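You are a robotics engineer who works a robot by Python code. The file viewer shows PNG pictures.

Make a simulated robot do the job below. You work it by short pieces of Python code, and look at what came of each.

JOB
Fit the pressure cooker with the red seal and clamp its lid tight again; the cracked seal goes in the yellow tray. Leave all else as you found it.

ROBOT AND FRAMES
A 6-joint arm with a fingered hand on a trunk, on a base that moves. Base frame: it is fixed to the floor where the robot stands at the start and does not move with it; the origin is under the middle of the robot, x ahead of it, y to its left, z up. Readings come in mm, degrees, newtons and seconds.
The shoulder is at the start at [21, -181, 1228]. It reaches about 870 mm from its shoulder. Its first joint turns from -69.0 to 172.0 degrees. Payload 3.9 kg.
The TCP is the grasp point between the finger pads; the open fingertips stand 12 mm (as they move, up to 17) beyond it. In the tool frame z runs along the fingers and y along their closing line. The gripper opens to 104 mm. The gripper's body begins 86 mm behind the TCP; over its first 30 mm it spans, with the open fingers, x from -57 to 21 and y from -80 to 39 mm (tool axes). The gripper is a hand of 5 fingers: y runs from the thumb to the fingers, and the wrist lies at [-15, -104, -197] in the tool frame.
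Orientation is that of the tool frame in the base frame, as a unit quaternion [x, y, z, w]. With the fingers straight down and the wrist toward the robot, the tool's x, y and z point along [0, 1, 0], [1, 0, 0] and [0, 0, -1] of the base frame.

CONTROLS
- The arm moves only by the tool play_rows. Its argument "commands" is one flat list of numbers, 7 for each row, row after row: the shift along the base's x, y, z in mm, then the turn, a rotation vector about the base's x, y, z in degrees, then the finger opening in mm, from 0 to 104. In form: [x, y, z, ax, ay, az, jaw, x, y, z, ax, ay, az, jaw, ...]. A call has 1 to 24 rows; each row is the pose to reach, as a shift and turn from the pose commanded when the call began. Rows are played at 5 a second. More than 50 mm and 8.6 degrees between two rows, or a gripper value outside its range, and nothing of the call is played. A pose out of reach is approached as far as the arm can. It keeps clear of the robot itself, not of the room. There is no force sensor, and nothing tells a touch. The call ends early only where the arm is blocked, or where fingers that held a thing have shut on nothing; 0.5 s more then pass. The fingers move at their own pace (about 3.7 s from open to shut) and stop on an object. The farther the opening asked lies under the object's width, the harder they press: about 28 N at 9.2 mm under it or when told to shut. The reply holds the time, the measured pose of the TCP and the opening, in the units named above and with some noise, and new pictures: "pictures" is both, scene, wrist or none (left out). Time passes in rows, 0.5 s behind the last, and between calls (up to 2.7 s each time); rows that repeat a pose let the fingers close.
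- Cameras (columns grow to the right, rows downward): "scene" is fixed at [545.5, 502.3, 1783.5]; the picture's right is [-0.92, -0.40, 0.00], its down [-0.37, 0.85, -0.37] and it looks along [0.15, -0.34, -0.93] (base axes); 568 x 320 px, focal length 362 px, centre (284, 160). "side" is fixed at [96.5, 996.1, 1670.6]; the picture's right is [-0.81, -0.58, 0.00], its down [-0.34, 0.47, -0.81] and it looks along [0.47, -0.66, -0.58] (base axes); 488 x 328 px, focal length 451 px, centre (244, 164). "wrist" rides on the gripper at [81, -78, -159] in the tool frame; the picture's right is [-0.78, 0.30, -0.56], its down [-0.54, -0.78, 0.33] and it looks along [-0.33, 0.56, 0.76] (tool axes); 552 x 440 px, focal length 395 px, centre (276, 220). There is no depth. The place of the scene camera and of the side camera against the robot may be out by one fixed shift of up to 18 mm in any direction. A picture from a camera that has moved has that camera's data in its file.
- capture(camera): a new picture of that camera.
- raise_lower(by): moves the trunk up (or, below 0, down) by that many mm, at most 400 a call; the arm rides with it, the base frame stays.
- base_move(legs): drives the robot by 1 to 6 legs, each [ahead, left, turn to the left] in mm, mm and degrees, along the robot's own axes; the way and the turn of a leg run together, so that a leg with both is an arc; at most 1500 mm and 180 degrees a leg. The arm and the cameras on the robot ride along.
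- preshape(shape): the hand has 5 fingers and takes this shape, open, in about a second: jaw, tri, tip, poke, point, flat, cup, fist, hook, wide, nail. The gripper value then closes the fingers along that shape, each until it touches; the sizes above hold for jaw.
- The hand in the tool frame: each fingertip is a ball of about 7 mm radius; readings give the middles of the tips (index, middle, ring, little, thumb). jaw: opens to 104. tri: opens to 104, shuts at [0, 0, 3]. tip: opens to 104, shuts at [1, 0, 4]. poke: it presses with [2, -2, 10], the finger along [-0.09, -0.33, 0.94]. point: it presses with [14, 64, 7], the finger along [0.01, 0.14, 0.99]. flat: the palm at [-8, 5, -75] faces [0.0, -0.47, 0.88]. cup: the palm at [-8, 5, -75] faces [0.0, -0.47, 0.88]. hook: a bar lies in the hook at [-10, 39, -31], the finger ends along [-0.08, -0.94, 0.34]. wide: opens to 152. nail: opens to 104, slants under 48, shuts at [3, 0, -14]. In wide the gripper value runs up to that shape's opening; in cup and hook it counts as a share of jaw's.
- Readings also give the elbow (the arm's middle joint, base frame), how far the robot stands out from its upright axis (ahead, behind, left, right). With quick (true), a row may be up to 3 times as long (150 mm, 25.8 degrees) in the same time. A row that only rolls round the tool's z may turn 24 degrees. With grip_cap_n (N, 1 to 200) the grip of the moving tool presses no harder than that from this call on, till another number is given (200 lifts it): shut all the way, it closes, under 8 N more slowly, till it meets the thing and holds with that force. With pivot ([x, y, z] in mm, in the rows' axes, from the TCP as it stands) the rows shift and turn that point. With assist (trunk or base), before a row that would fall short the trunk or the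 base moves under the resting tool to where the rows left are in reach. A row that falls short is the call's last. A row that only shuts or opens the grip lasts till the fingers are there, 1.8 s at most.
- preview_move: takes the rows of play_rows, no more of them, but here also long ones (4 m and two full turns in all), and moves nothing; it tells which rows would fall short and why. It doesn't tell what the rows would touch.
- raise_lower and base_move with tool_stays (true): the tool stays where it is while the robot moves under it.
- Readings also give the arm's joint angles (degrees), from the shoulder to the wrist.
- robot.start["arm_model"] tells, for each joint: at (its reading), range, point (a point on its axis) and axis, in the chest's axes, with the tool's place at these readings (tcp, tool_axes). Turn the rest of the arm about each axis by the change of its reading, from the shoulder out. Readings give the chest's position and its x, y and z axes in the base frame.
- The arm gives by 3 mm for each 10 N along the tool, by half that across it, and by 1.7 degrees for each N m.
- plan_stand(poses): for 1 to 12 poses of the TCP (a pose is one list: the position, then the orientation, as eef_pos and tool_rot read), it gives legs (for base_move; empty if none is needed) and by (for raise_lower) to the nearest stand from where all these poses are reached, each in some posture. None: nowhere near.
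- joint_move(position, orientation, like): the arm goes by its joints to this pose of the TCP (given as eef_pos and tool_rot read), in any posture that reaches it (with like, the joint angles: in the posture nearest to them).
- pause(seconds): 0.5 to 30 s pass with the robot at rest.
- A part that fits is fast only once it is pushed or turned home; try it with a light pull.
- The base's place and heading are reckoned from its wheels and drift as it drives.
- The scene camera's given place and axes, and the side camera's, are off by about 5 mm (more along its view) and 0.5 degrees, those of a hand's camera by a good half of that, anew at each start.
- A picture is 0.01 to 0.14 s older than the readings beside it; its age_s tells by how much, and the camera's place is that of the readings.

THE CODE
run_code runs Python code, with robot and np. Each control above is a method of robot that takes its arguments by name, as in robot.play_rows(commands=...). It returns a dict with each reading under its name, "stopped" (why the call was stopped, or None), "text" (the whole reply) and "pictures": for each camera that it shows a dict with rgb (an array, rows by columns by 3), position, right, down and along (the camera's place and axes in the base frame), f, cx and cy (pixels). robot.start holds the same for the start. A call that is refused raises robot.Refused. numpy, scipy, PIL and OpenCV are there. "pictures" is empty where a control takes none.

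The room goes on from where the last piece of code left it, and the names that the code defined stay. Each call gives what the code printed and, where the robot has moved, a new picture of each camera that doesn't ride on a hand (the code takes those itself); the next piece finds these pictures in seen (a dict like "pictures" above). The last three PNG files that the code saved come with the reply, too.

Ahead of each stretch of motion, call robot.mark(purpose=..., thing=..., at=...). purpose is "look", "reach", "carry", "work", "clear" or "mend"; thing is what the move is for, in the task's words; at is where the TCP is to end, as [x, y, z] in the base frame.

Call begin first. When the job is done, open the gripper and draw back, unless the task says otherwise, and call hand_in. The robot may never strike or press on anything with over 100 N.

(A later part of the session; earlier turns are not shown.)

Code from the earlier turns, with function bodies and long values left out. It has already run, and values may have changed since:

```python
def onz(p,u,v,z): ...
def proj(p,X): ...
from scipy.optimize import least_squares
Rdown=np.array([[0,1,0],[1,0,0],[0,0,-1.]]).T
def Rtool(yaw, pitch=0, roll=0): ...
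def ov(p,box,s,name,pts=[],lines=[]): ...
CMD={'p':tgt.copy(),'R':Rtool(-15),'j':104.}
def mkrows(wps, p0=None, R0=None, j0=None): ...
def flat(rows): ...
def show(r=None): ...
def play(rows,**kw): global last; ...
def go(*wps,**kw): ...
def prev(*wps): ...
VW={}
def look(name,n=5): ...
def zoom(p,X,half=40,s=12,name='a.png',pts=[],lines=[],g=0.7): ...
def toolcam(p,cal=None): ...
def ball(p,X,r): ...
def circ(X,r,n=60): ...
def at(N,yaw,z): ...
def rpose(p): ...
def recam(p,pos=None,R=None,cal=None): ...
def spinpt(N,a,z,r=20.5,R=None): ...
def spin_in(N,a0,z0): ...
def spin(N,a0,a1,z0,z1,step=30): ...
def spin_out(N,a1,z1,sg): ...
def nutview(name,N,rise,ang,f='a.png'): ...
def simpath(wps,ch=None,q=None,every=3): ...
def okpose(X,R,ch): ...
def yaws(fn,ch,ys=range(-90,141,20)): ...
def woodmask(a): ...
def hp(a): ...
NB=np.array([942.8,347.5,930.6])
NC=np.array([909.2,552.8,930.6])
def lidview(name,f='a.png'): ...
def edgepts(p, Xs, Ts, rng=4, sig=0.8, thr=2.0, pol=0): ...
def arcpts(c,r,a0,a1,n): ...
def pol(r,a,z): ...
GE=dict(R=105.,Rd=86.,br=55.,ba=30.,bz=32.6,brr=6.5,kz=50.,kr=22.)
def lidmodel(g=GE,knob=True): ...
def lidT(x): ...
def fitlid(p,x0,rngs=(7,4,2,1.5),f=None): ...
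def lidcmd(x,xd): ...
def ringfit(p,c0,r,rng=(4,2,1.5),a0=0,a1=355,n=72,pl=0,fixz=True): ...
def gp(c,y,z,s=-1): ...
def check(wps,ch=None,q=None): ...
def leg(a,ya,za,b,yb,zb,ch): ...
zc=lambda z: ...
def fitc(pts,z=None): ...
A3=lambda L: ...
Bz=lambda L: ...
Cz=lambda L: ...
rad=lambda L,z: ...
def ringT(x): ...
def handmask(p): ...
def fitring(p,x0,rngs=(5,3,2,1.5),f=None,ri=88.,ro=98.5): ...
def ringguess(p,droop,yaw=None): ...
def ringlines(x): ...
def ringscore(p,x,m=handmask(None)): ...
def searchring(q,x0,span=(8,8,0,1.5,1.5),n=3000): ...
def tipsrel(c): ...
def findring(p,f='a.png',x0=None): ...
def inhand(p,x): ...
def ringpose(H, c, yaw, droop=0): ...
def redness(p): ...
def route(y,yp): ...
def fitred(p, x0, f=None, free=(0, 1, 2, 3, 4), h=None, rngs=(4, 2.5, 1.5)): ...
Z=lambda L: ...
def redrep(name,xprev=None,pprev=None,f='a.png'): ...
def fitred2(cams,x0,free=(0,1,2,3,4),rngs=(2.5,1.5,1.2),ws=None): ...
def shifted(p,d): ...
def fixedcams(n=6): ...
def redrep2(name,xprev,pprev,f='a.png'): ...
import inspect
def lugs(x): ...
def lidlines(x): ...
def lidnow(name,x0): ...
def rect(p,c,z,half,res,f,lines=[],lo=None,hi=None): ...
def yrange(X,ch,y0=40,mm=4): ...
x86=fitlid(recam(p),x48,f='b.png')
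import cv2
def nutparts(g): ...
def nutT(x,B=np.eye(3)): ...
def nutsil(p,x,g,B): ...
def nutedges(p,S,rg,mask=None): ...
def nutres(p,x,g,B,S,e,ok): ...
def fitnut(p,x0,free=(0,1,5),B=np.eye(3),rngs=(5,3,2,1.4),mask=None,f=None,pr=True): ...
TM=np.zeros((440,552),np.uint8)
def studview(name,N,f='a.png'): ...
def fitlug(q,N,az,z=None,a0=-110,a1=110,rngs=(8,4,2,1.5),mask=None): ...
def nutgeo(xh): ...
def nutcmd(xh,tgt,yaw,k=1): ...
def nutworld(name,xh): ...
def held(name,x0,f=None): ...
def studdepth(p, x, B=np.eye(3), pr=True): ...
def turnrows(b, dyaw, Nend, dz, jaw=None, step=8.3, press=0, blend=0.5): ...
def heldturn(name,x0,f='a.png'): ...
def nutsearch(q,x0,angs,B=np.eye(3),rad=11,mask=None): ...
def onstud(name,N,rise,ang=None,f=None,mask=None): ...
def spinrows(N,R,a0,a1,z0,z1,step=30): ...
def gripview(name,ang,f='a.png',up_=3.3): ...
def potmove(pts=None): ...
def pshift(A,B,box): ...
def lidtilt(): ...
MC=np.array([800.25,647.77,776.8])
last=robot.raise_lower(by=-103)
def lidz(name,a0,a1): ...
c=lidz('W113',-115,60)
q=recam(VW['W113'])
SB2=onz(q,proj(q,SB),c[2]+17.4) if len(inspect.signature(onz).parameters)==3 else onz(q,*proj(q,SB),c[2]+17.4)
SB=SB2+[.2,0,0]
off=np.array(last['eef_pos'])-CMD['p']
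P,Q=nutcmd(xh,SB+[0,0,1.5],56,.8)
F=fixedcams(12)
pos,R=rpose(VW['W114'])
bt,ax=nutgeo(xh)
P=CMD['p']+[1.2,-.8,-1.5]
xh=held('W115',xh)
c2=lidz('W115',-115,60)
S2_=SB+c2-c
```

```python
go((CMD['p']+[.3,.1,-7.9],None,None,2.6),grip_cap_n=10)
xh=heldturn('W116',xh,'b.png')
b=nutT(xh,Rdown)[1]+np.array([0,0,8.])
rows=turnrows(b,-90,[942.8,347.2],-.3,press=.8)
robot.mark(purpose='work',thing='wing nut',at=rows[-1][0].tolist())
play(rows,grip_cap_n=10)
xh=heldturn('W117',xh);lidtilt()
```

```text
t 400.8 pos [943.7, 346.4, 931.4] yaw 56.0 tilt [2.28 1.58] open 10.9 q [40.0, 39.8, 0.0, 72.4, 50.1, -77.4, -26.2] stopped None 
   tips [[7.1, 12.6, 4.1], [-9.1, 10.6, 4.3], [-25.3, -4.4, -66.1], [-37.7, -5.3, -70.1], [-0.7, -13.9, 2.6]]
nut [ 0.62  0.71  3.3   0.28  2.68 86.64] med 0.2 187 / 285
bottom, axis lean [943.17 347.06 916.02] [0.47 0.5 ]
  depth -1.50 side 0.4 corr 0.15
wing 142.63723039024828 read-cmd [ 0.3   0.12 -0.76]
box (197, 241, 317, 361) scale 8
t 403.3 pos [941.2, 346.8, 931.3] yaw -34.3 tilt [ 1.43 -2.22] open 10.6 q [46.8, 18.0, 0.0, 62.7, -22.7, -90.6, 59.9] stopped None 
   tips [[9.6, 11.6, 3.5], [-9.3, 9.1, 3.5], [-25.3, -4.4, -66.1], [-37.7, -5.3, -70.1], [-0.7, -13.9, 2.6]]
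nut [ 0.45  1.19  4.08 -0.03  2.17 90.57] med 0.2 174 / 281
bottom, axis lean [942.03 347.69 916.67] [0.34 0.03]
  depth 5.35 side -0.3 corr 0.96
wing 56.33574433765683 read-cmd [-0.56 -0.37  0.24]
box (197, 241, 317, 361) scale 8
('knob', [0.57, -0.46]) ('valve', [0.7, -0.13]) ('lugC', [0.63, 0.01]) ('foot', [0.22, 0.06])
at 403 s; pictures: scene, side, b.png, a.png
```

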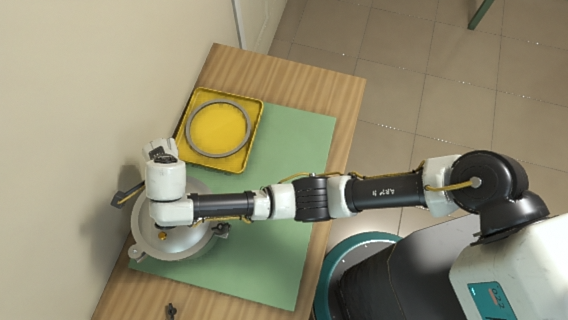

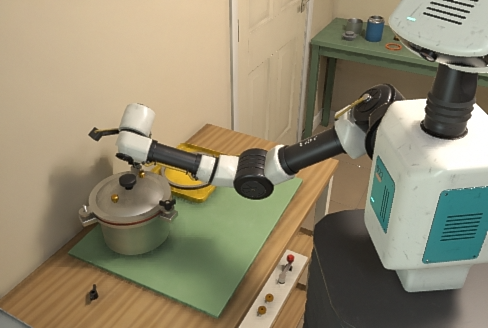

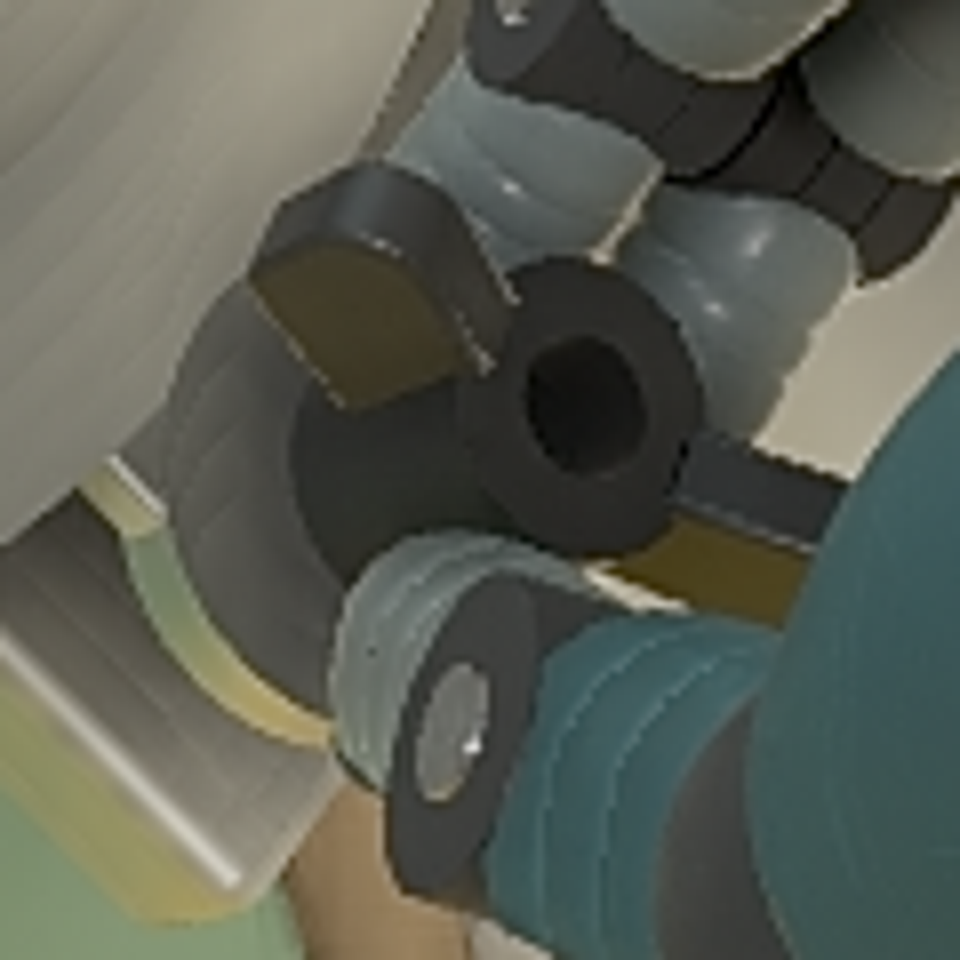

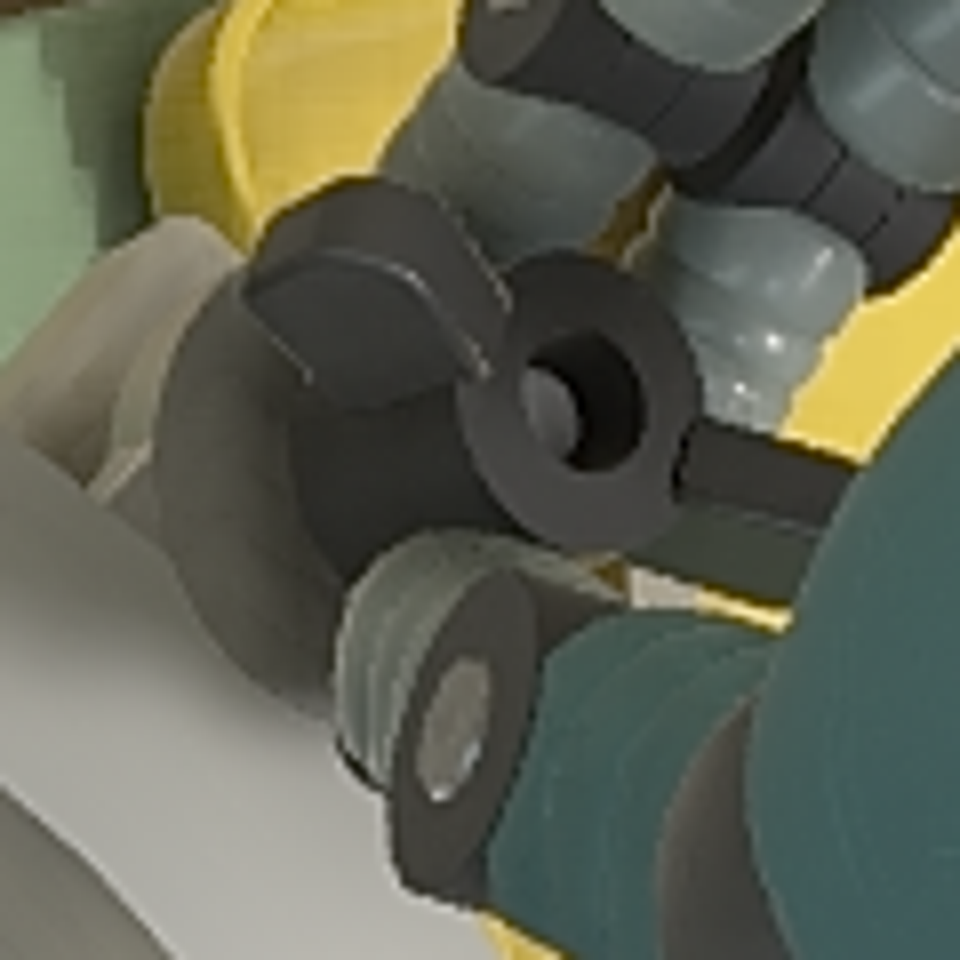

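```python
robot.mark(purpose='reach',thing='wing nut',at=at(MC,42,773.5).tolist())
wps=[(None,None,28),(CMD['p']+[0,0,28],Rtool(-30),None,14),([925,372,992],-10,None,25),([850,520,992],30,None,34),([806,630,950],42,None,40),(at(MC,42,860),42,None,45),(at(MC,42,800),42,None,22)]
print(check(wps,q=np.array(last['joint angles'])));prev(*wps);go(*wps,grip_cap_n=10)
look('W118');xc=fitnut(recam(VW['W118']),nutsearch(recam(VW['W118']),np.r_[MC,0,0,130],[126,130,134]),rngs=(2.5,2,1.4),f='a.png');off=np.array(last['eef_pos'])-CMD['p'];print(off)
```

```text
err 0 marg 16 sv 83 q2 -6..21
every row is in reach
fingertips at the last pose, as now bent (base frame): [[804.0, 663.0, 795.0], [814.0, 648.0, 795.0], [814.0, 627.0, 865.0], [821.0, 617.0, 869.0], [791.0, 638.0, 797.0]]
t 408.6 pos [800.6, 648.2, 799.8] yaw 41.8 tilt [-0.09 -0.21] open 29.0 q [42.5, -6.2, 0.0, 55.5, -6.5, -58.9, 2.6] stopped None 
   tips [[9.4, 20.9, 3.9], [-9.3, 20.7, 3.9], [-25.1, -6.4, -56.3], [-35.5, -7.8, -61.8], [-0.6, -22.2, 3.0]]
nut [799.06 647.89 776.8    0.     0.   129.99] med 0.21 230 / 257
[-0.76 -0.57 -0.2 ]
at 409 s; pictures: scene, side, a.png
```

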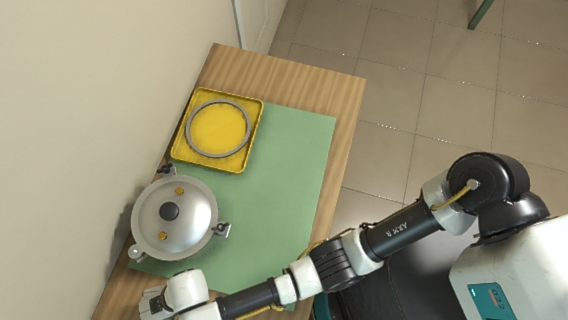

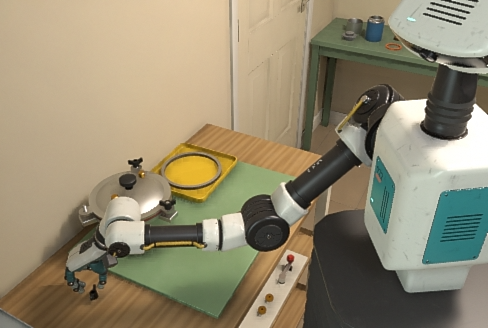

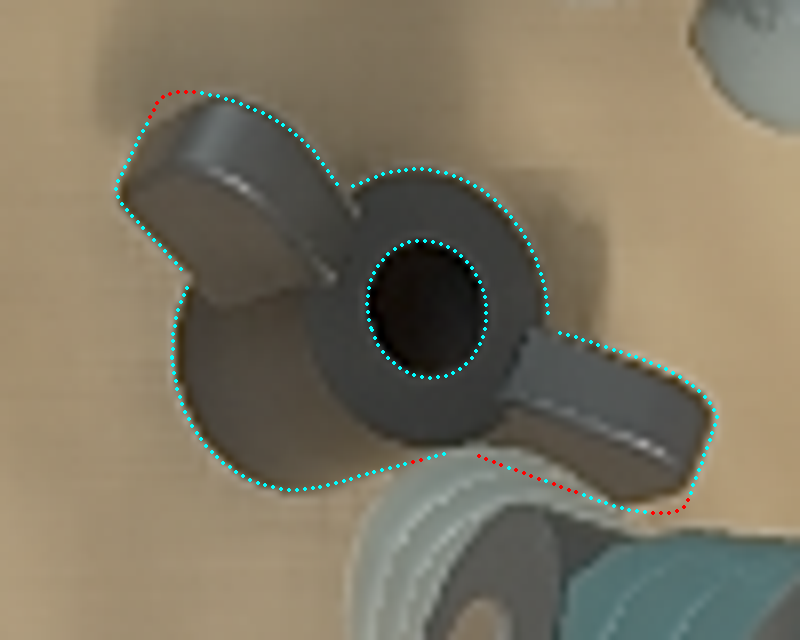

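```python
go((at(xc,40,773.6)-off,40,None,8),(None,None,0),(None,None,0),grip_cap_n=10)
look('W119',8);xh=held('W119',[-1,0,3,0,0,90],'a.png');print(last['eef_pos']-CMD['p'])
P=CMD['p'].copy();PB,QB=nutcmd(xh,NC+[0,0,22],58,.8)
wps=[(P+[0,0,14],None,None,7),(P+[2,-6,100],42,None,30),([822,625,940],48,None,30),([875,580,972],55,None,26),(PB,QB,None,16)]
print(check(wps,q=np.array(last['joint angles'])));prev(*wps)
```

```text
t 411.5 pos [800.6, 649.0, 772.6] yaw 40.1 tilt [-0.2  -0.16] open 12.7 q [42.7, -6.3, 0.0, 49.6, -8.3, -53.5, 5.8] stopped None 
   tips [[8.1, 13.3, 4.3], [-8.8, 10.3, 3.6], [-25.2, -7.4, -61.6], [-35.4, -6.9, -67.7], [-0.3, -13.3, 3.0]]
nut [ 2.16 -0.25  3.16  0.38  0.61 97.52] med 0.19 154 / 273
bottom, axis lean [801.8  650.23 757.07] [ 1.89 -0.09]
[-0.37 -0.43 -1.2 ]
err 0 marg 16 sv 71 q2 -6..13
every row is in reach
fingertips at the last pose, as now bent (base frame): [[908.0, 566.0, 963.0], [921.0, 555.0, 964.0], [924.0, 531.0, 1030.0], [932.0, 525.0, 1036.0], [901.0, 540.0, 964.0]]
at 412 s; pictures: scene, side, a.png
```

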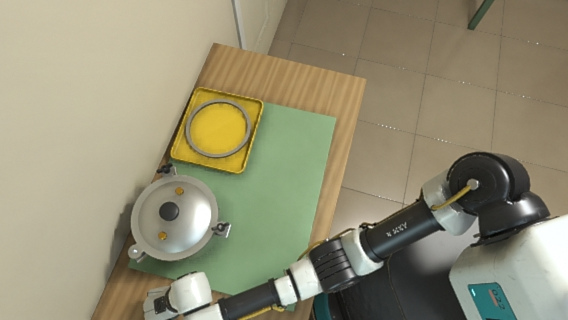

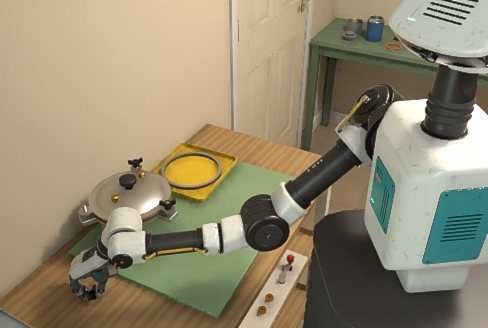

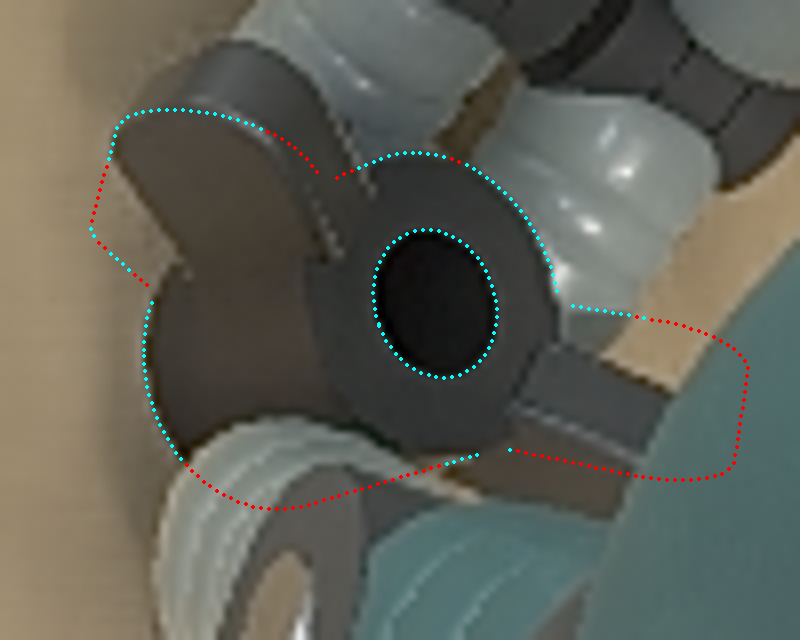

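```python
def held(name,x0,f=None):
    q=toolcam(VW[name]);x=nutsearch(q,x0,x0[5]+np.arange(-21,22,3),B=Rdown,mask=TM);x=fitnut(q,x,B=Rdown,mask=TM,rngs=(2.5,2),pr=False)
    x=fitnut(q,x,free=(0,1,3,4,5),B=Rdown,mask=TM,rngs=(2.5,2,1.4),pr=False)
    x=fitnut(q,x,free=range(6),B=Rdown,mask=TM,rngs=(2,1.4),f=f);x[3:5]-=[-.9,-.6];print('bottom, axis lean',*nutworld(name,x));return x
xh=held('W119',np.array([1,0,3.5,0,0,84.]))
P=CMD['p'].copy();PB,QB=nutcmd(xh,NC+[0,0,22],62,.8)
wps=[(P+[0,0,14],None,None,7),(P+[2,-6,100],42,None,30),([822,625,940],49,None,30),([875,580,972],58,None,26),(PB,QB,None,16)]
r=check(wps,q=np.array(last['joint angles']));print(r);assert r.startswith('err 0')
robot.mark(purpose='carry',thing='wing nut',at=(PB-[0,0,35]).tolist())
go(*wps,grip_cap_n=10)
look('W120',10);xh=held('W120',xh);print(last['eef_pos']-CMD['p']);studview('W120',NC)
q=recam(VW['W120']);q['rgb']=255*(q['rgb']/255)**.7;ov(q,(0,160,400,440),3,'b.png',lines=lidlines(x86))
```

```text
nut [ 1.82  0.03  3.76  0.19  0.78 82.41] med 0.19 191 / 286
bottom, axis lean [801.36 650.14 757.67] [1.89 0.17]
err 0 marg 16 sv 66 q2 -6..13
t 414.8 pos [907.3, 550.8, 965.5] yaw 62.0 tilt [1.  0.7] open 12.1 q [58.9, 13.7, 0.0, 58.5, 25.4, -81.2, -26.7] stopped None 
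   tips [[8.1, 13.3, 4.3], [-8.8, 10.3, 3.6], [-24.8, -5.3, -66.2], [-36.9, -5.9, -71.1], [-0.3, -13.3, 3.0]]
nut [ 1.92  0.18  3.46 -0.47  1.27 83.45] med 0.19 198 / 287
bottom, axis lean [907.92 552.28 950.29] [0.18 0.79]
[-1.26 -0.47 -2.  ]
at 415 s; pictures: scene, side, a.png, b.png
```

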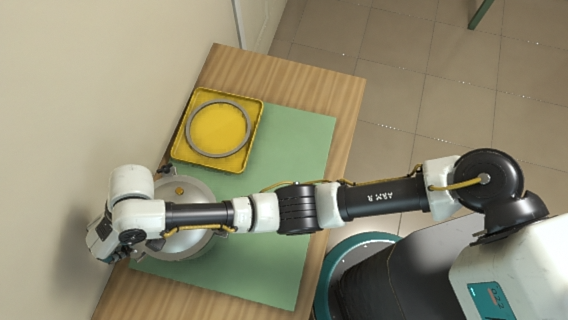

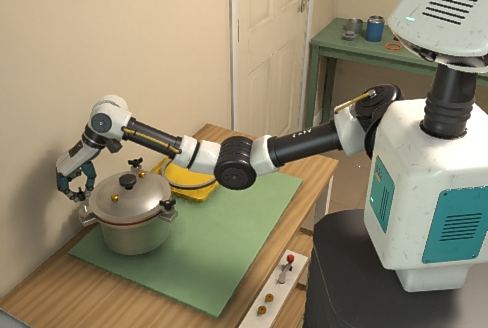

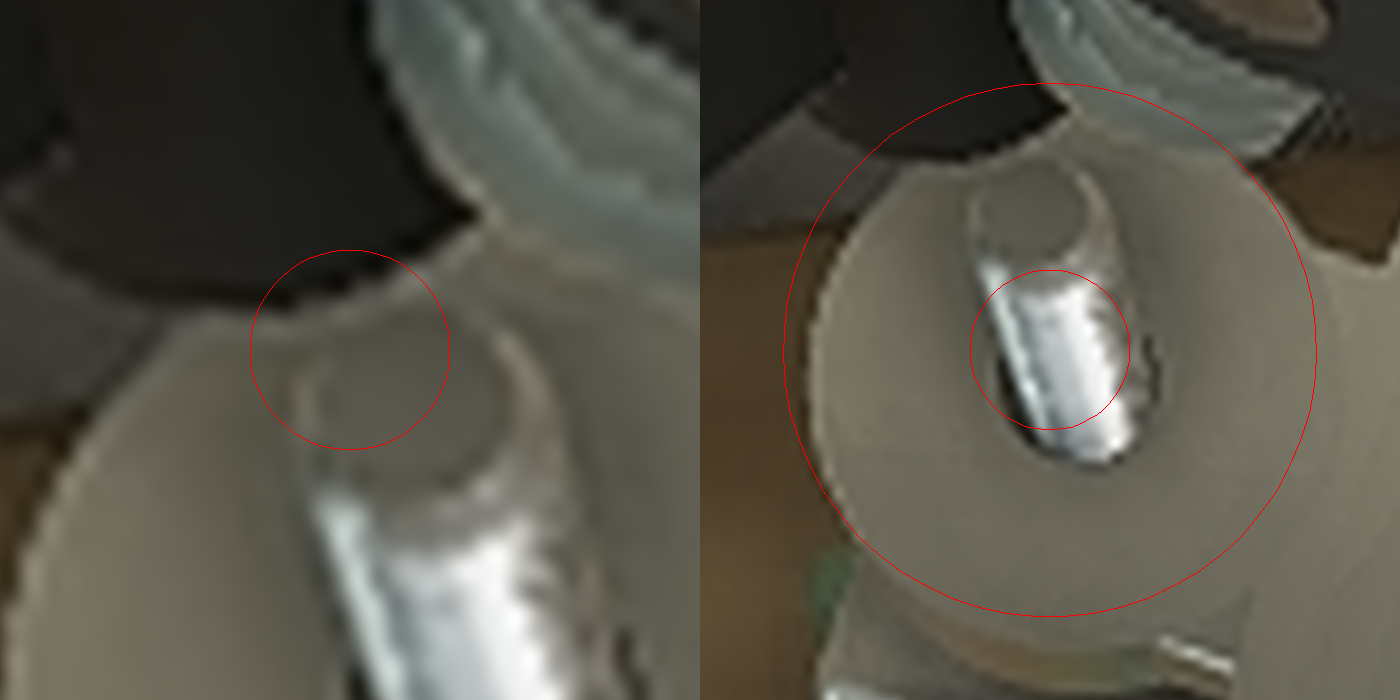

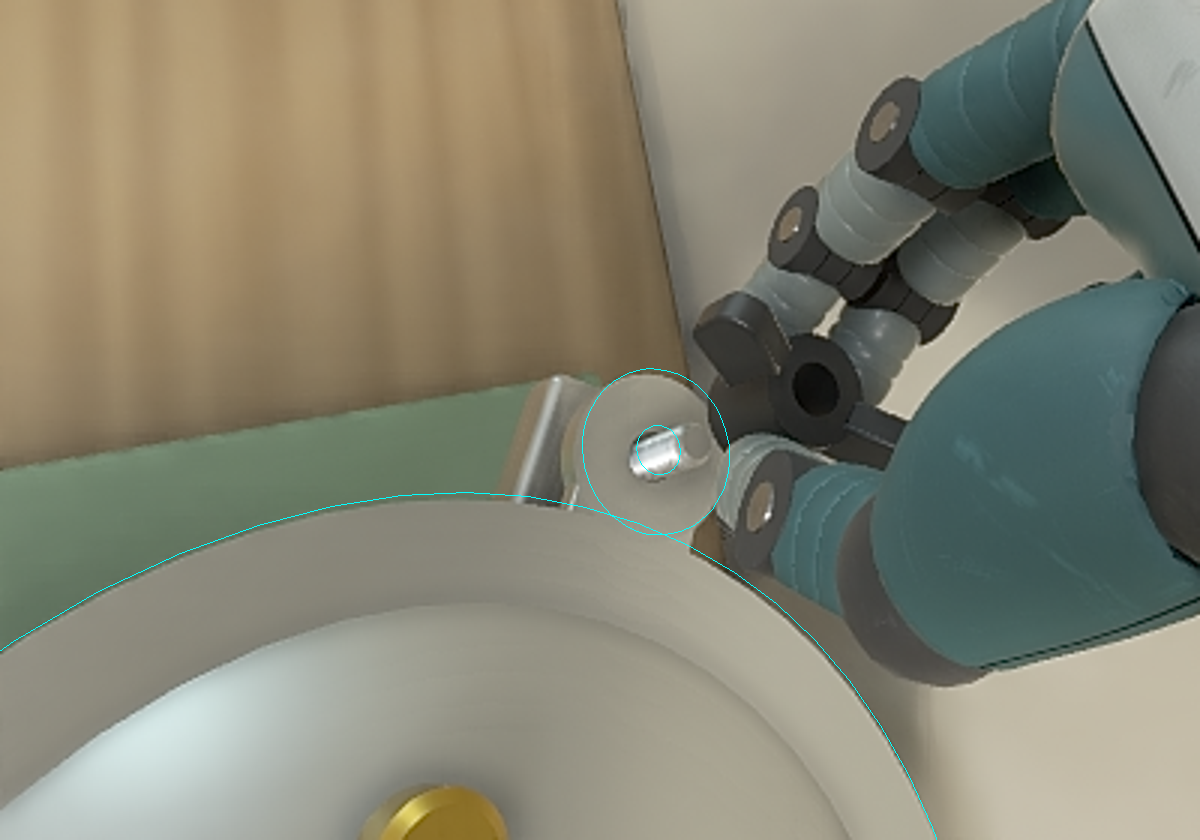

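```python
c=lidz('W120',10,140);q=recam(VW['W120']);SC=np.array([907.64,550.9,930.6]);zz=.5*(c[2]+17.2)+.5*929.6
SC=onz(q,proj(q,SC),zz) if len(inspect.signature(onz).parameters)==3 else onz(q,*proj(q,SC),zz);print(SC)
bt,_=nutworld('W120',xh);P=CMD['p']+SC+[0,0,1.5]-bt;print(P-CMD['p'])
go((P+[0,0,6],None,None,7),(P,None,None,4),grip_cap_n=10)
look('W121',10);xh=held('W121',xh);print(last['eef_pos']-CMD['p']);c2=lidz('W121',10,140);S2_=SC+c2-c;print('stud',S2_);studview('W121',S2_);studview('W120',SC,'c.png')
F=fixedcams(12);pos,R=rpose(VW['W121']);bt,ax=nutgeo(xh)
zoom(F[1],NC+[0,0,15],22,22,'b.png',lines=[[S2_,S2_-[0,0,17]],circ(pos+R@bt,9),circ(pos+R@(bt+18.7*ax),9)])
```

```text
lid [865.26 439.11 914.39] 79 0.07
[907.64 550.9  930.6 ]
[ -0.27  -1.38 -18.2 ]
t 416.1 pos [909.1, 550.3, 948.8] yaw 61.8 tilt [1.   0.69] open 12.1 q [57.8, 13.8, 0.0, 57.4, 25.7, -79.2, -27.4] stopped None 
   tips [[8.1, 13.3, 4.3], [-8.8, 10.3, 3.6], [-24.8, -5.3, -66.2], [-36.9, -5.9, -71.1], [-0.3, -13.3, 3.0]]
nut [ 1.82  0.3   3.66 -0.57  1.33 83.22] med 0.2 191 / 286
bottom, axis lean [909.59 551.71 933.8 ] [0.11 0.9 ]
[ 0.81  0.41 -0.51]
lid [866.27 439.79 913.21] 72 0.2
stud [908.66 551.58 929.41]
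box (60, 179, 104, 223) scale 22
at 416 s; pictures: scene, side, a.png, c.png, b.png
```

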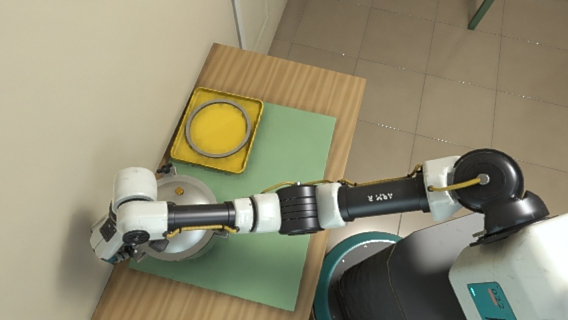

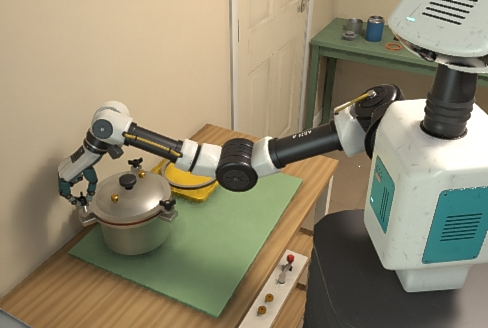

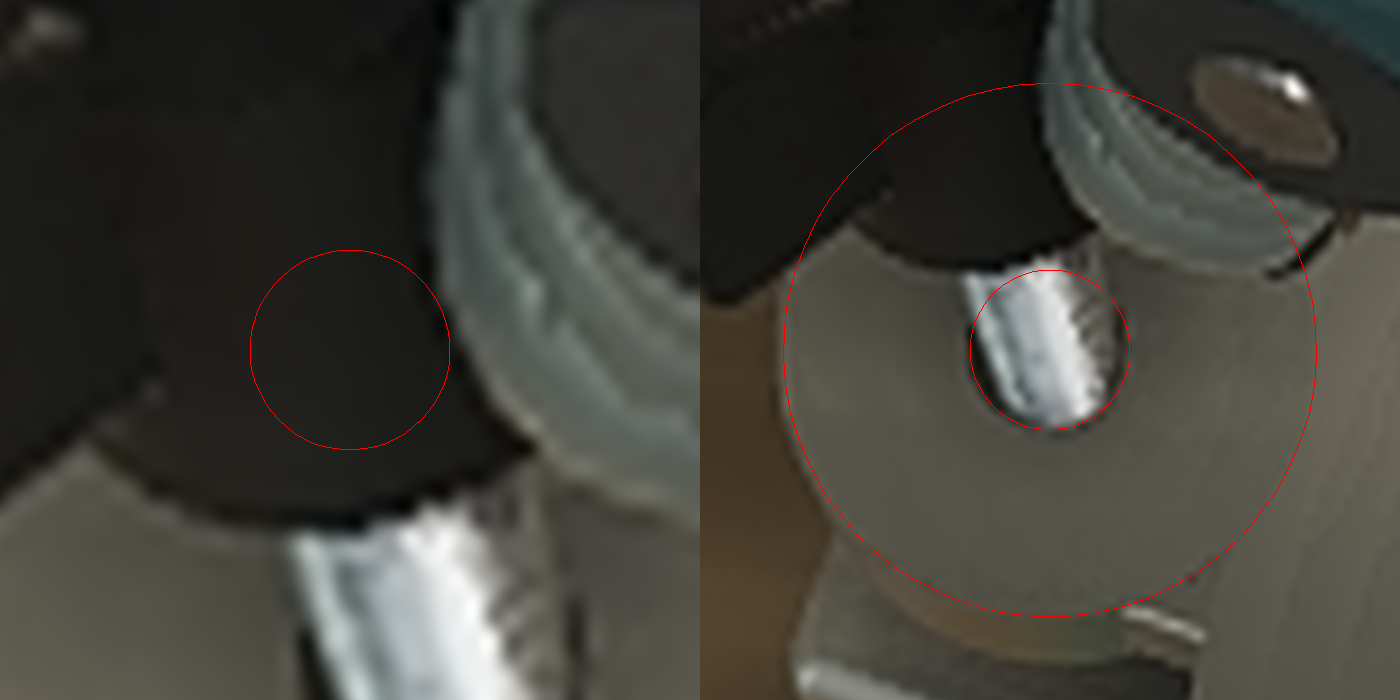

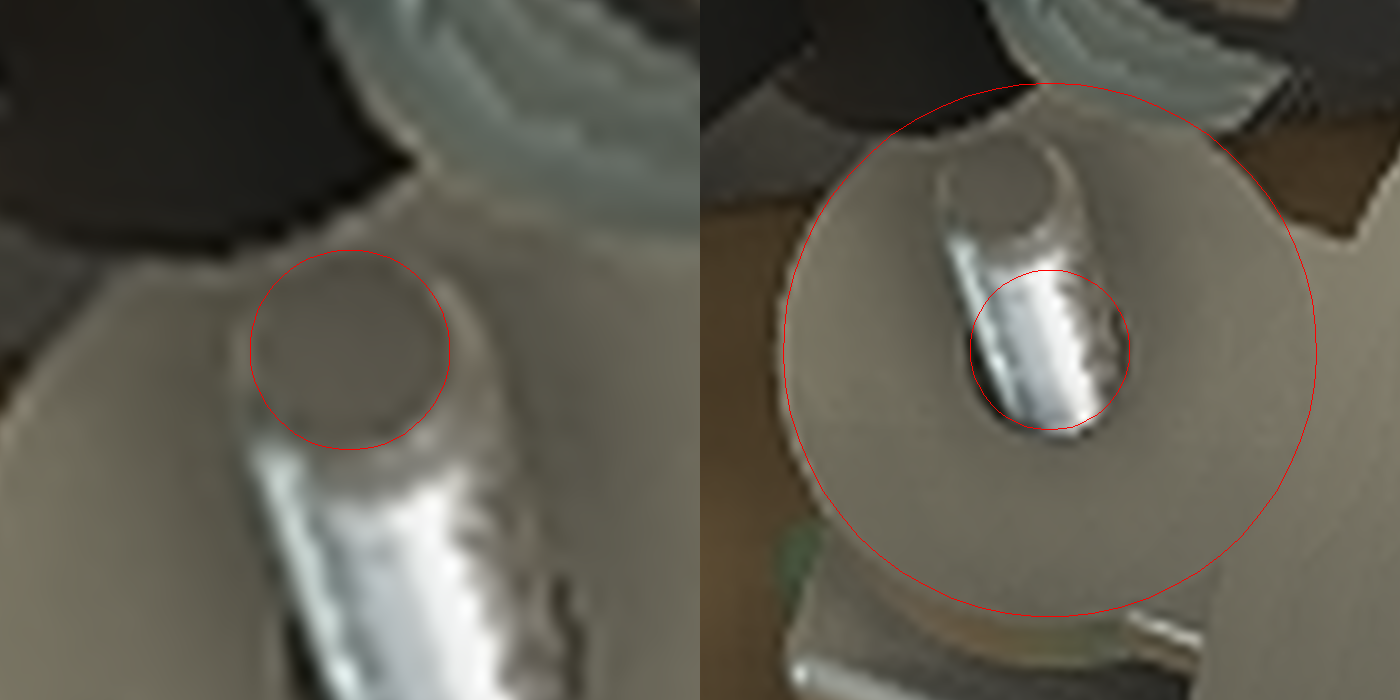

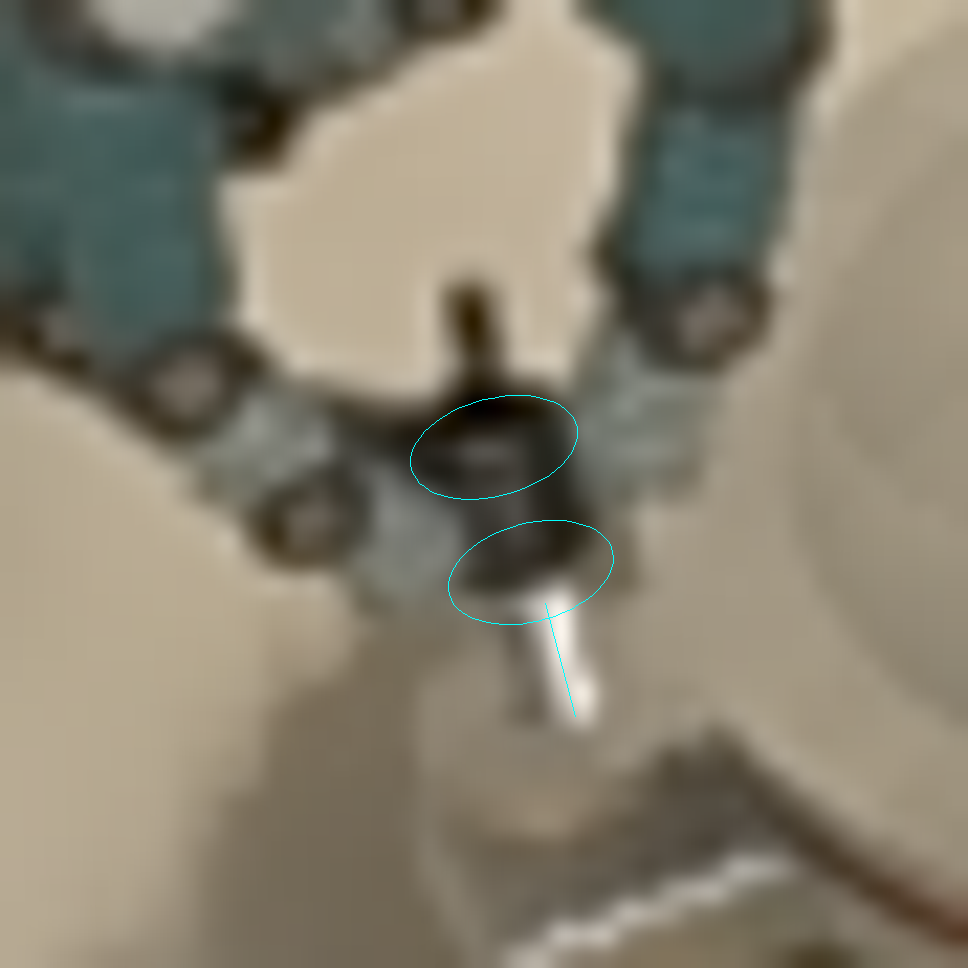

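```python
P=CMD['p']+[-.8,-.2,-1.8]
go((P,None,None,3),(P-[0,0,6.5],None,None,2.2),grip_cap_n=10)
look('W122',10);xh=held('W122',xh);print(last['eef_pos']-CMD['p']);c2=lidz('W122',10,140);S2_=SC+c2-c;print('stud',S2_);studview('W122',S2_)
zoom(recam(VW['W122']),NC,55,9,'b.png')
```

```text
t 417.4 pos [908.1, 549.7, 939.7] yaw 61.8 tilt [1.   0.69] open 12.2 q [56.9, 13.7, 0.0, 57.4, 25.8, -78.3, -27.6] stopped None 
   tips [[8.1, 13.3, 4.3], [-8.8, 10.3, 3.6], [-24.8, -5.3, -66.2], [-36.9, -5.9, -71.1], [-0.3, -13.3, 3.0]]
nut [ 1.79  0.28  3.77 -0.95  0.81 83.65] med 0.19 201 / 288
bottom, axis lean [908.78 551.17 924.81] [-0.47  0.61]
[ 0.61  0.01 -1.31]
lid [866.26 439.4  912.71] 70 0.21
stud [908.64 551.2  928.91]
box (203, 237, 313, 347) scale 9
at 417 s; pictures: scene, side, a.png, b.png
```

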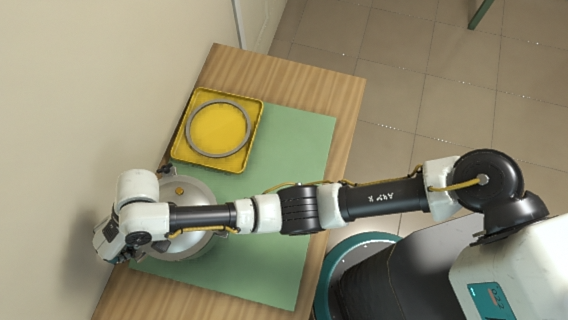

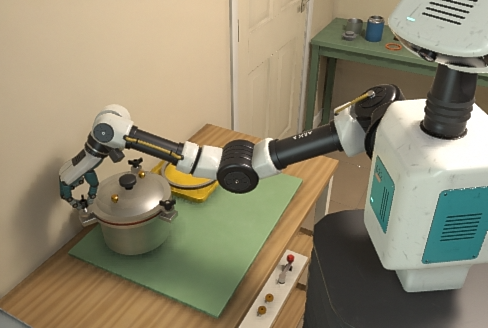

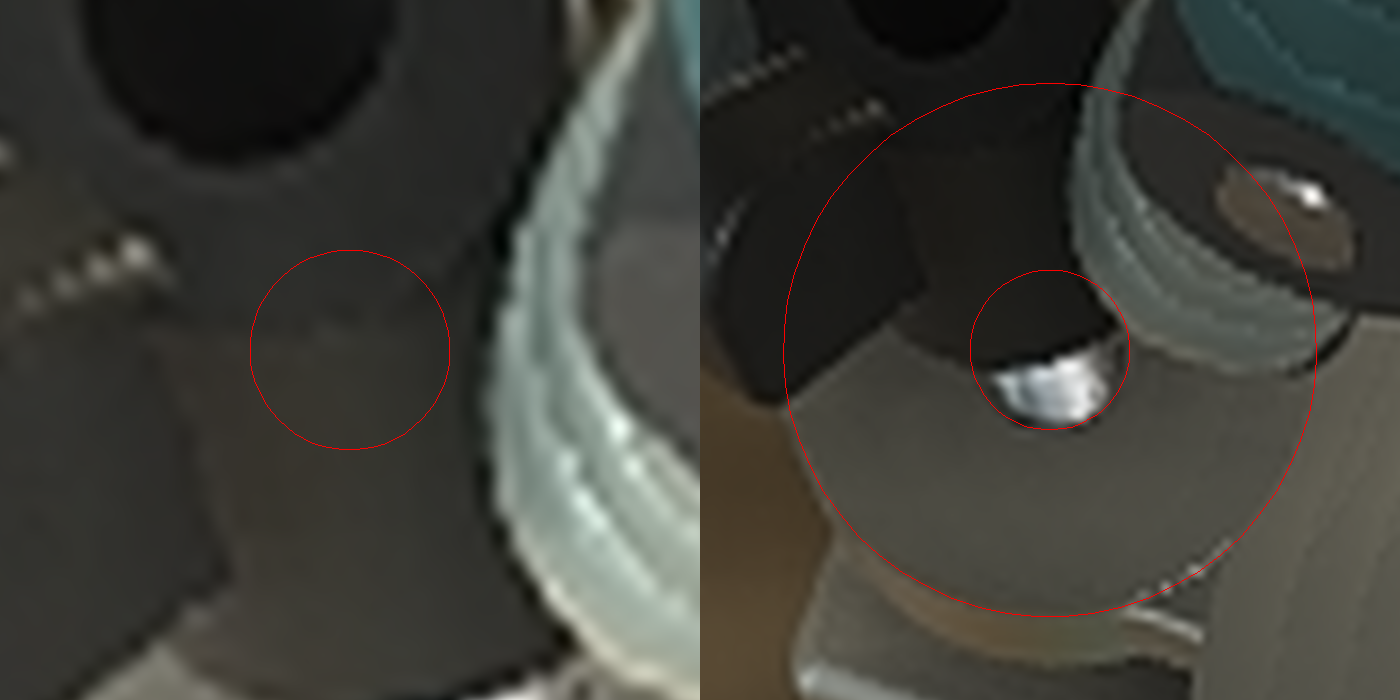

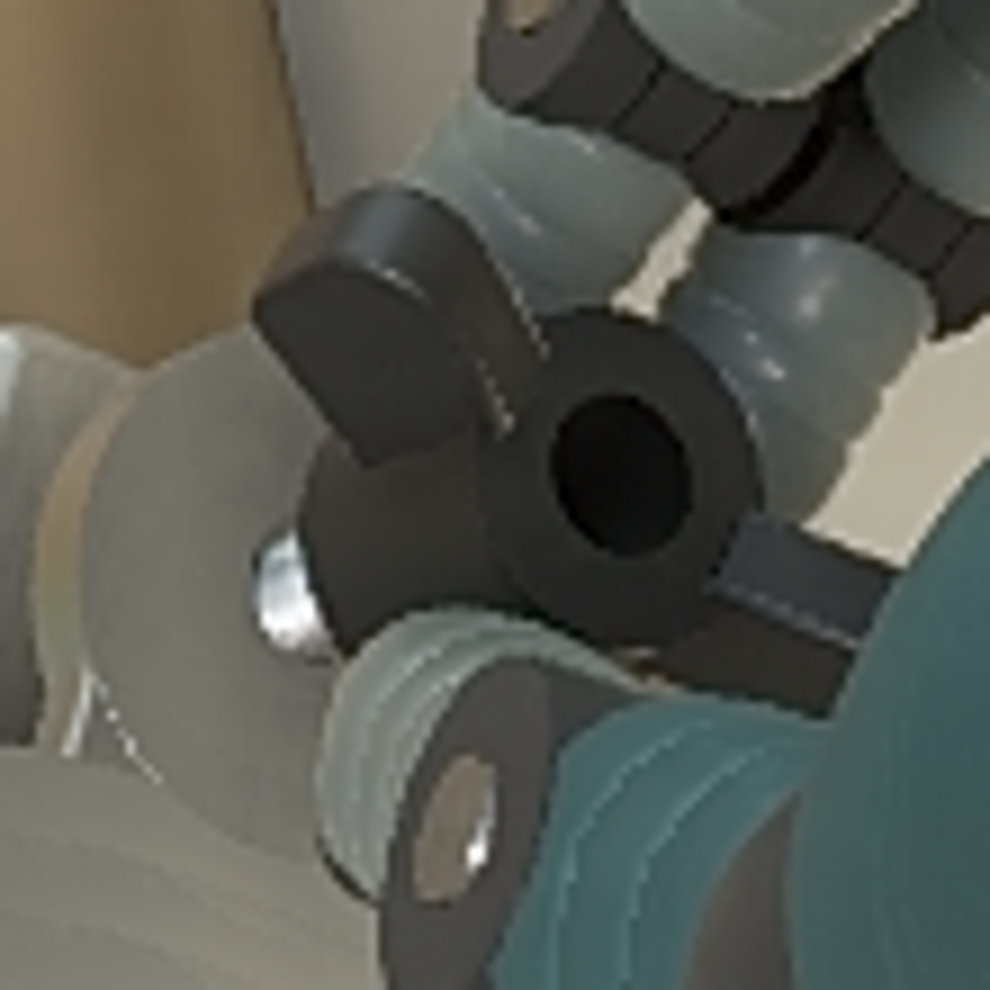

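```python
go((CMD['p']+[0,0,-8.7],None,None,2.9),grip_cap_n=10)
xh=heldturn('W123',xh,'b.png')
b=nutT(xh,Rdown)[1]+np.array([0,0,8.])
rows=turnrows(b,-74,[909.2,552.0],-.3,press=.8)
print(robot.preview_move(commands=flat(rows))['text'])
robot.mark(purpose='work',thing='wing nut',at=rows[-1][0].tolist())
play(rows,grip_cap_n=10)
xh=heldturn('W124',xh);lidtilt()
```

```text
t 418.3 pos [908.9, 549.9, 930.6] yaw 61.8 tilt [0.97 0.58] open 12.2 q [56.6, 13.5, 0.0, 56.3, 25.6, -77.0, -28.0] stopped None 
   tips [[8.1, 13.3, 4.3], [-8.8, 10.3, 3.6], [-24.8, -5.3, -66.2], [-36.9, -5.9, -71.1], [-0.9, -13.6, 2.3]]
nut [ 1.85 -0.49  3.46  0.18  1.39 83.86] med 0.2 189 / 287
bottom, axis lean [909.87 551.04 915.4 ] [0.83 0.66]
  depth 5.65 side -0.2 corr 0.87
wing 145.68703688393606 read-cmd [ 1.41  0.21 -1.71]
box (197, 241, 317, 361) scale 8
every row is in reach
fingertips at the last pose, as now bent (base frame): [[921.0, 558.0, 927.0], [916.0, 541.0, 927.0], [897.0, 530.0, 997.0], [892.0, 519.0, 1002.0], [894.0, 554.0, 928.0]]
t 420.4 pos [907.0, 552.8, 931.1] yaw -11.8 tilt [ 0.88 -0.91] open 11.5 q [58.4, -0.1, 0.0, 45.0, -30.7, -77.9, 52.7] stopped None 
   tips [[8.3, 12.0, 2.9], [-8.9, 12.1, 3.4], [-24.8, -5.3, -66.2], [-36.9, -5.9, -71.1], [-2.1, -12.8, 3.6]]
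nut [ 1.56 -1.02  4.23 -0.85  2.19 92.19] med 0.18 143 / 280
bottom, axis lean [907.66 551.44 916.68] [1.83 0.34]
  depth 5.45 side -0.4 corr 0.94
wing 80.34731095612578 read-cmd [-0.43 -0.15 -0.11]
box (197, 241, 317, 361) scale 8
('knob', [1.33, -0.54]) ('valve', [-0.83, -1.9]) ('lugC', [-0.62, 1.59]) ('foot', [-0.07, -0.21])
at 420 s; pictures: scene, side, b.png, a.png
```

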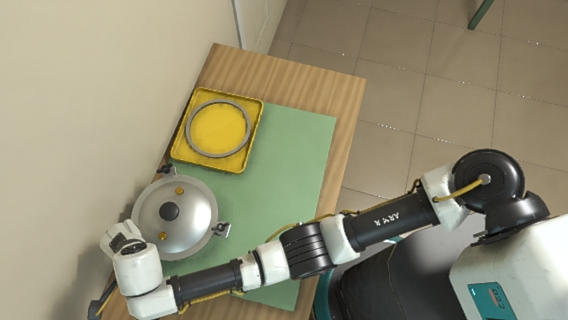

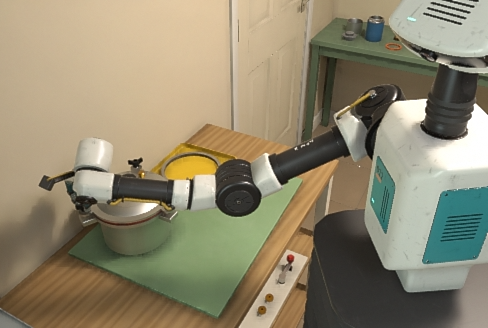

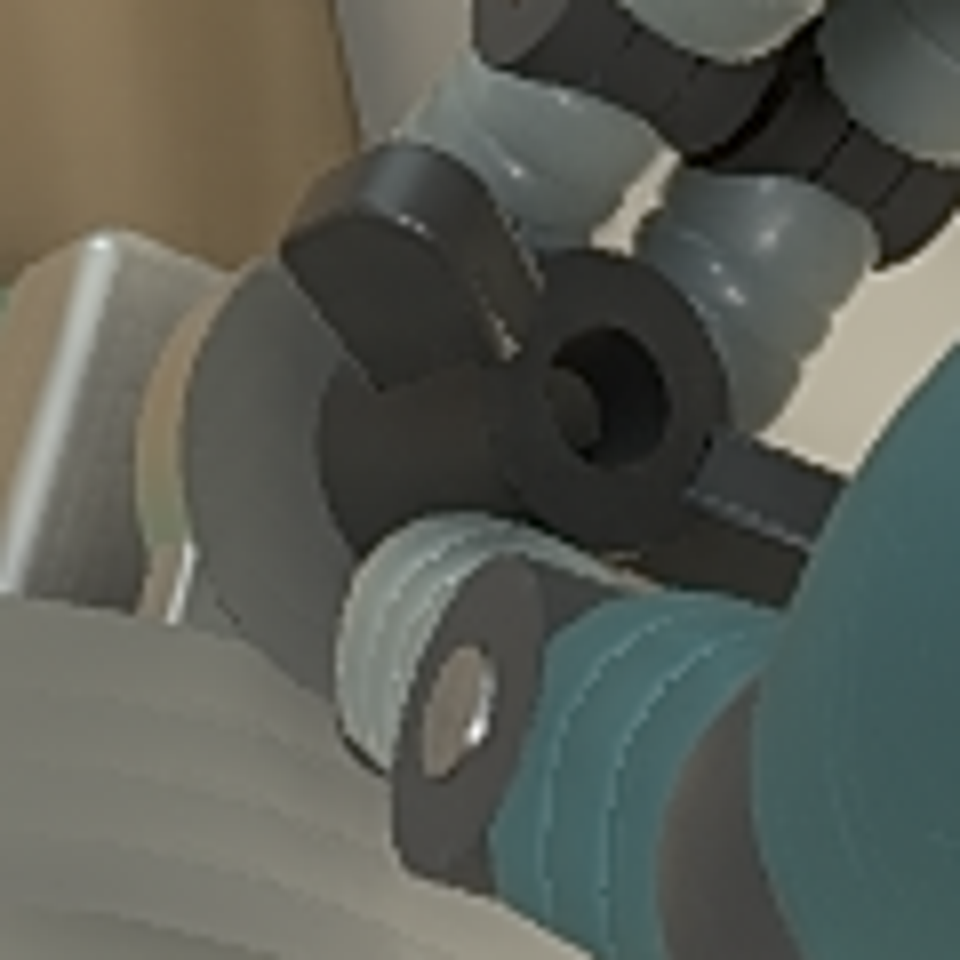

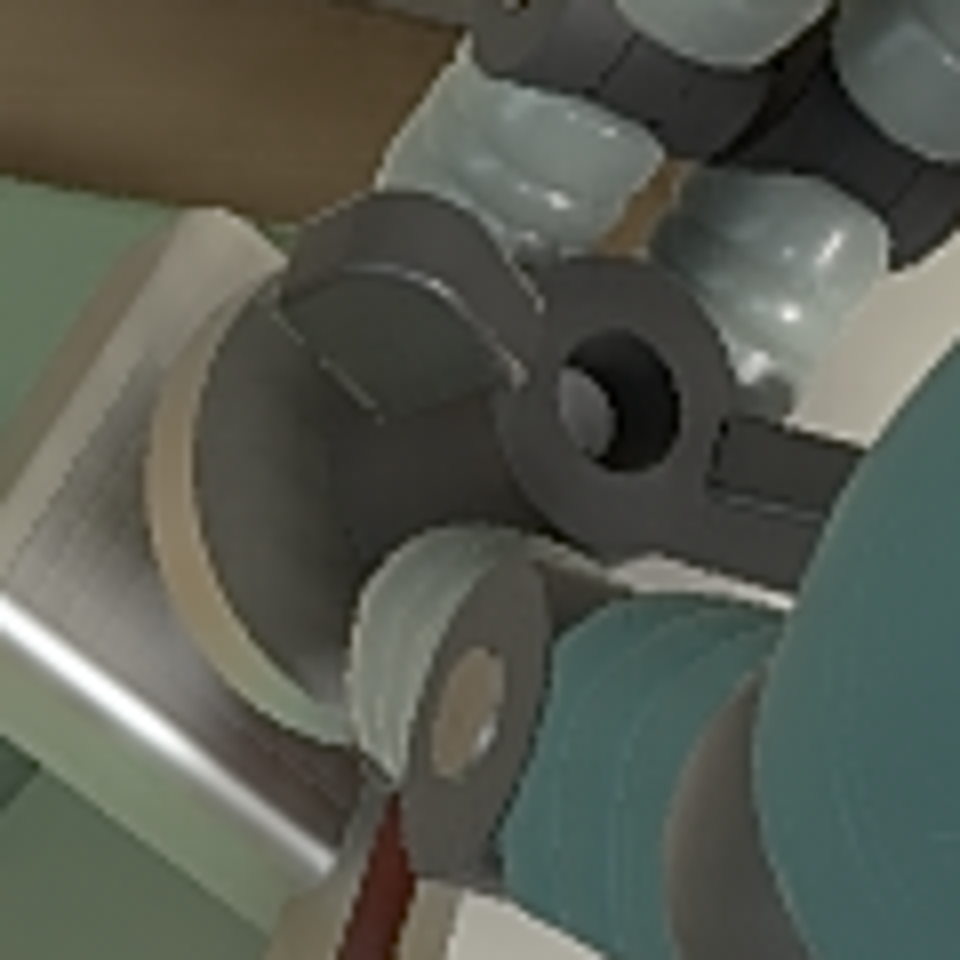

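```python
SC=np.array([909.0,551.8,930.6])
robot.mark(purpose='reach',thing='wing nut',at=[928,548,938])
go((None,None,28),(CMD['p']+[0,0,18],None,None,10),([912,550,972],Rtool(12,10),None,14),grip_cap_n=10)
last=robot.preshape(shape='poke');show();CMD['j']=0
look('W125');x,d=onstud('W125',SC,4.8,80,f='a.png');print(last['eef_pos']-CMD['p'])
R=Rtool(15,15);a0=x[5]-90
rows=mkrows([(spinpt(SC,a0+10,956,R=R),R,None,20),(spinpt(SC,a0,935.3,R=R),R,None,11)])+spinrows(SC,R,a0,-1150,935.3,931.5)
print(robot.preview_move(commands=flat(rows[:24]))['text'])
```

```text
t 423.0 pos [911.5, 550.1, 972.2] yaw 12.0 tilt [9.55 1.81] open 29.0 q [49.8, 2.8, 0.0, 68.2, -18.9, -73.4, 25.8] stopped None 
   tips [[8.5, 20.7, 4.3], [-8.7, 21.2, 3.4], [-25.0, -7.5, -54.7], [-35.9, -7.8, -62.2], [0.5, -22.5, 2.4]]
t 424.6 pos [911.4, 550.0, 972.3] yaw 11.6 tilt [9.56 1.79] open 0.0 q [49.8, 2.8, 0.0, 68.2, -18.9, -73.5, 26.0] stopped None 
   tips [[2.2, 1.1, 3.9], [-9.9, -3.9, -41.6], [-24.7, -6.5, -51.3], [-38.7, -8.1, -56.6], [11.9, -1.5, -37.4]]
nut [908.36 551.25 935.9    0.     0.    80.9 ] med 0.21 207 / 269
  depth 5.35 side -0.2 corr 0.92
[-0.6  0.   0.3]
every row is in reach
fingertips at the last pose, as now bent (base frame): [[900.0, 568.0, 933.0], [884.0, 553.0, 975.0], [883.0, 536.0, 983.0], [884.0, 522.0, 988.0], [883.0, 574.0, 971.0]]
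at 425 s; pictures: scene, side, a.png
```

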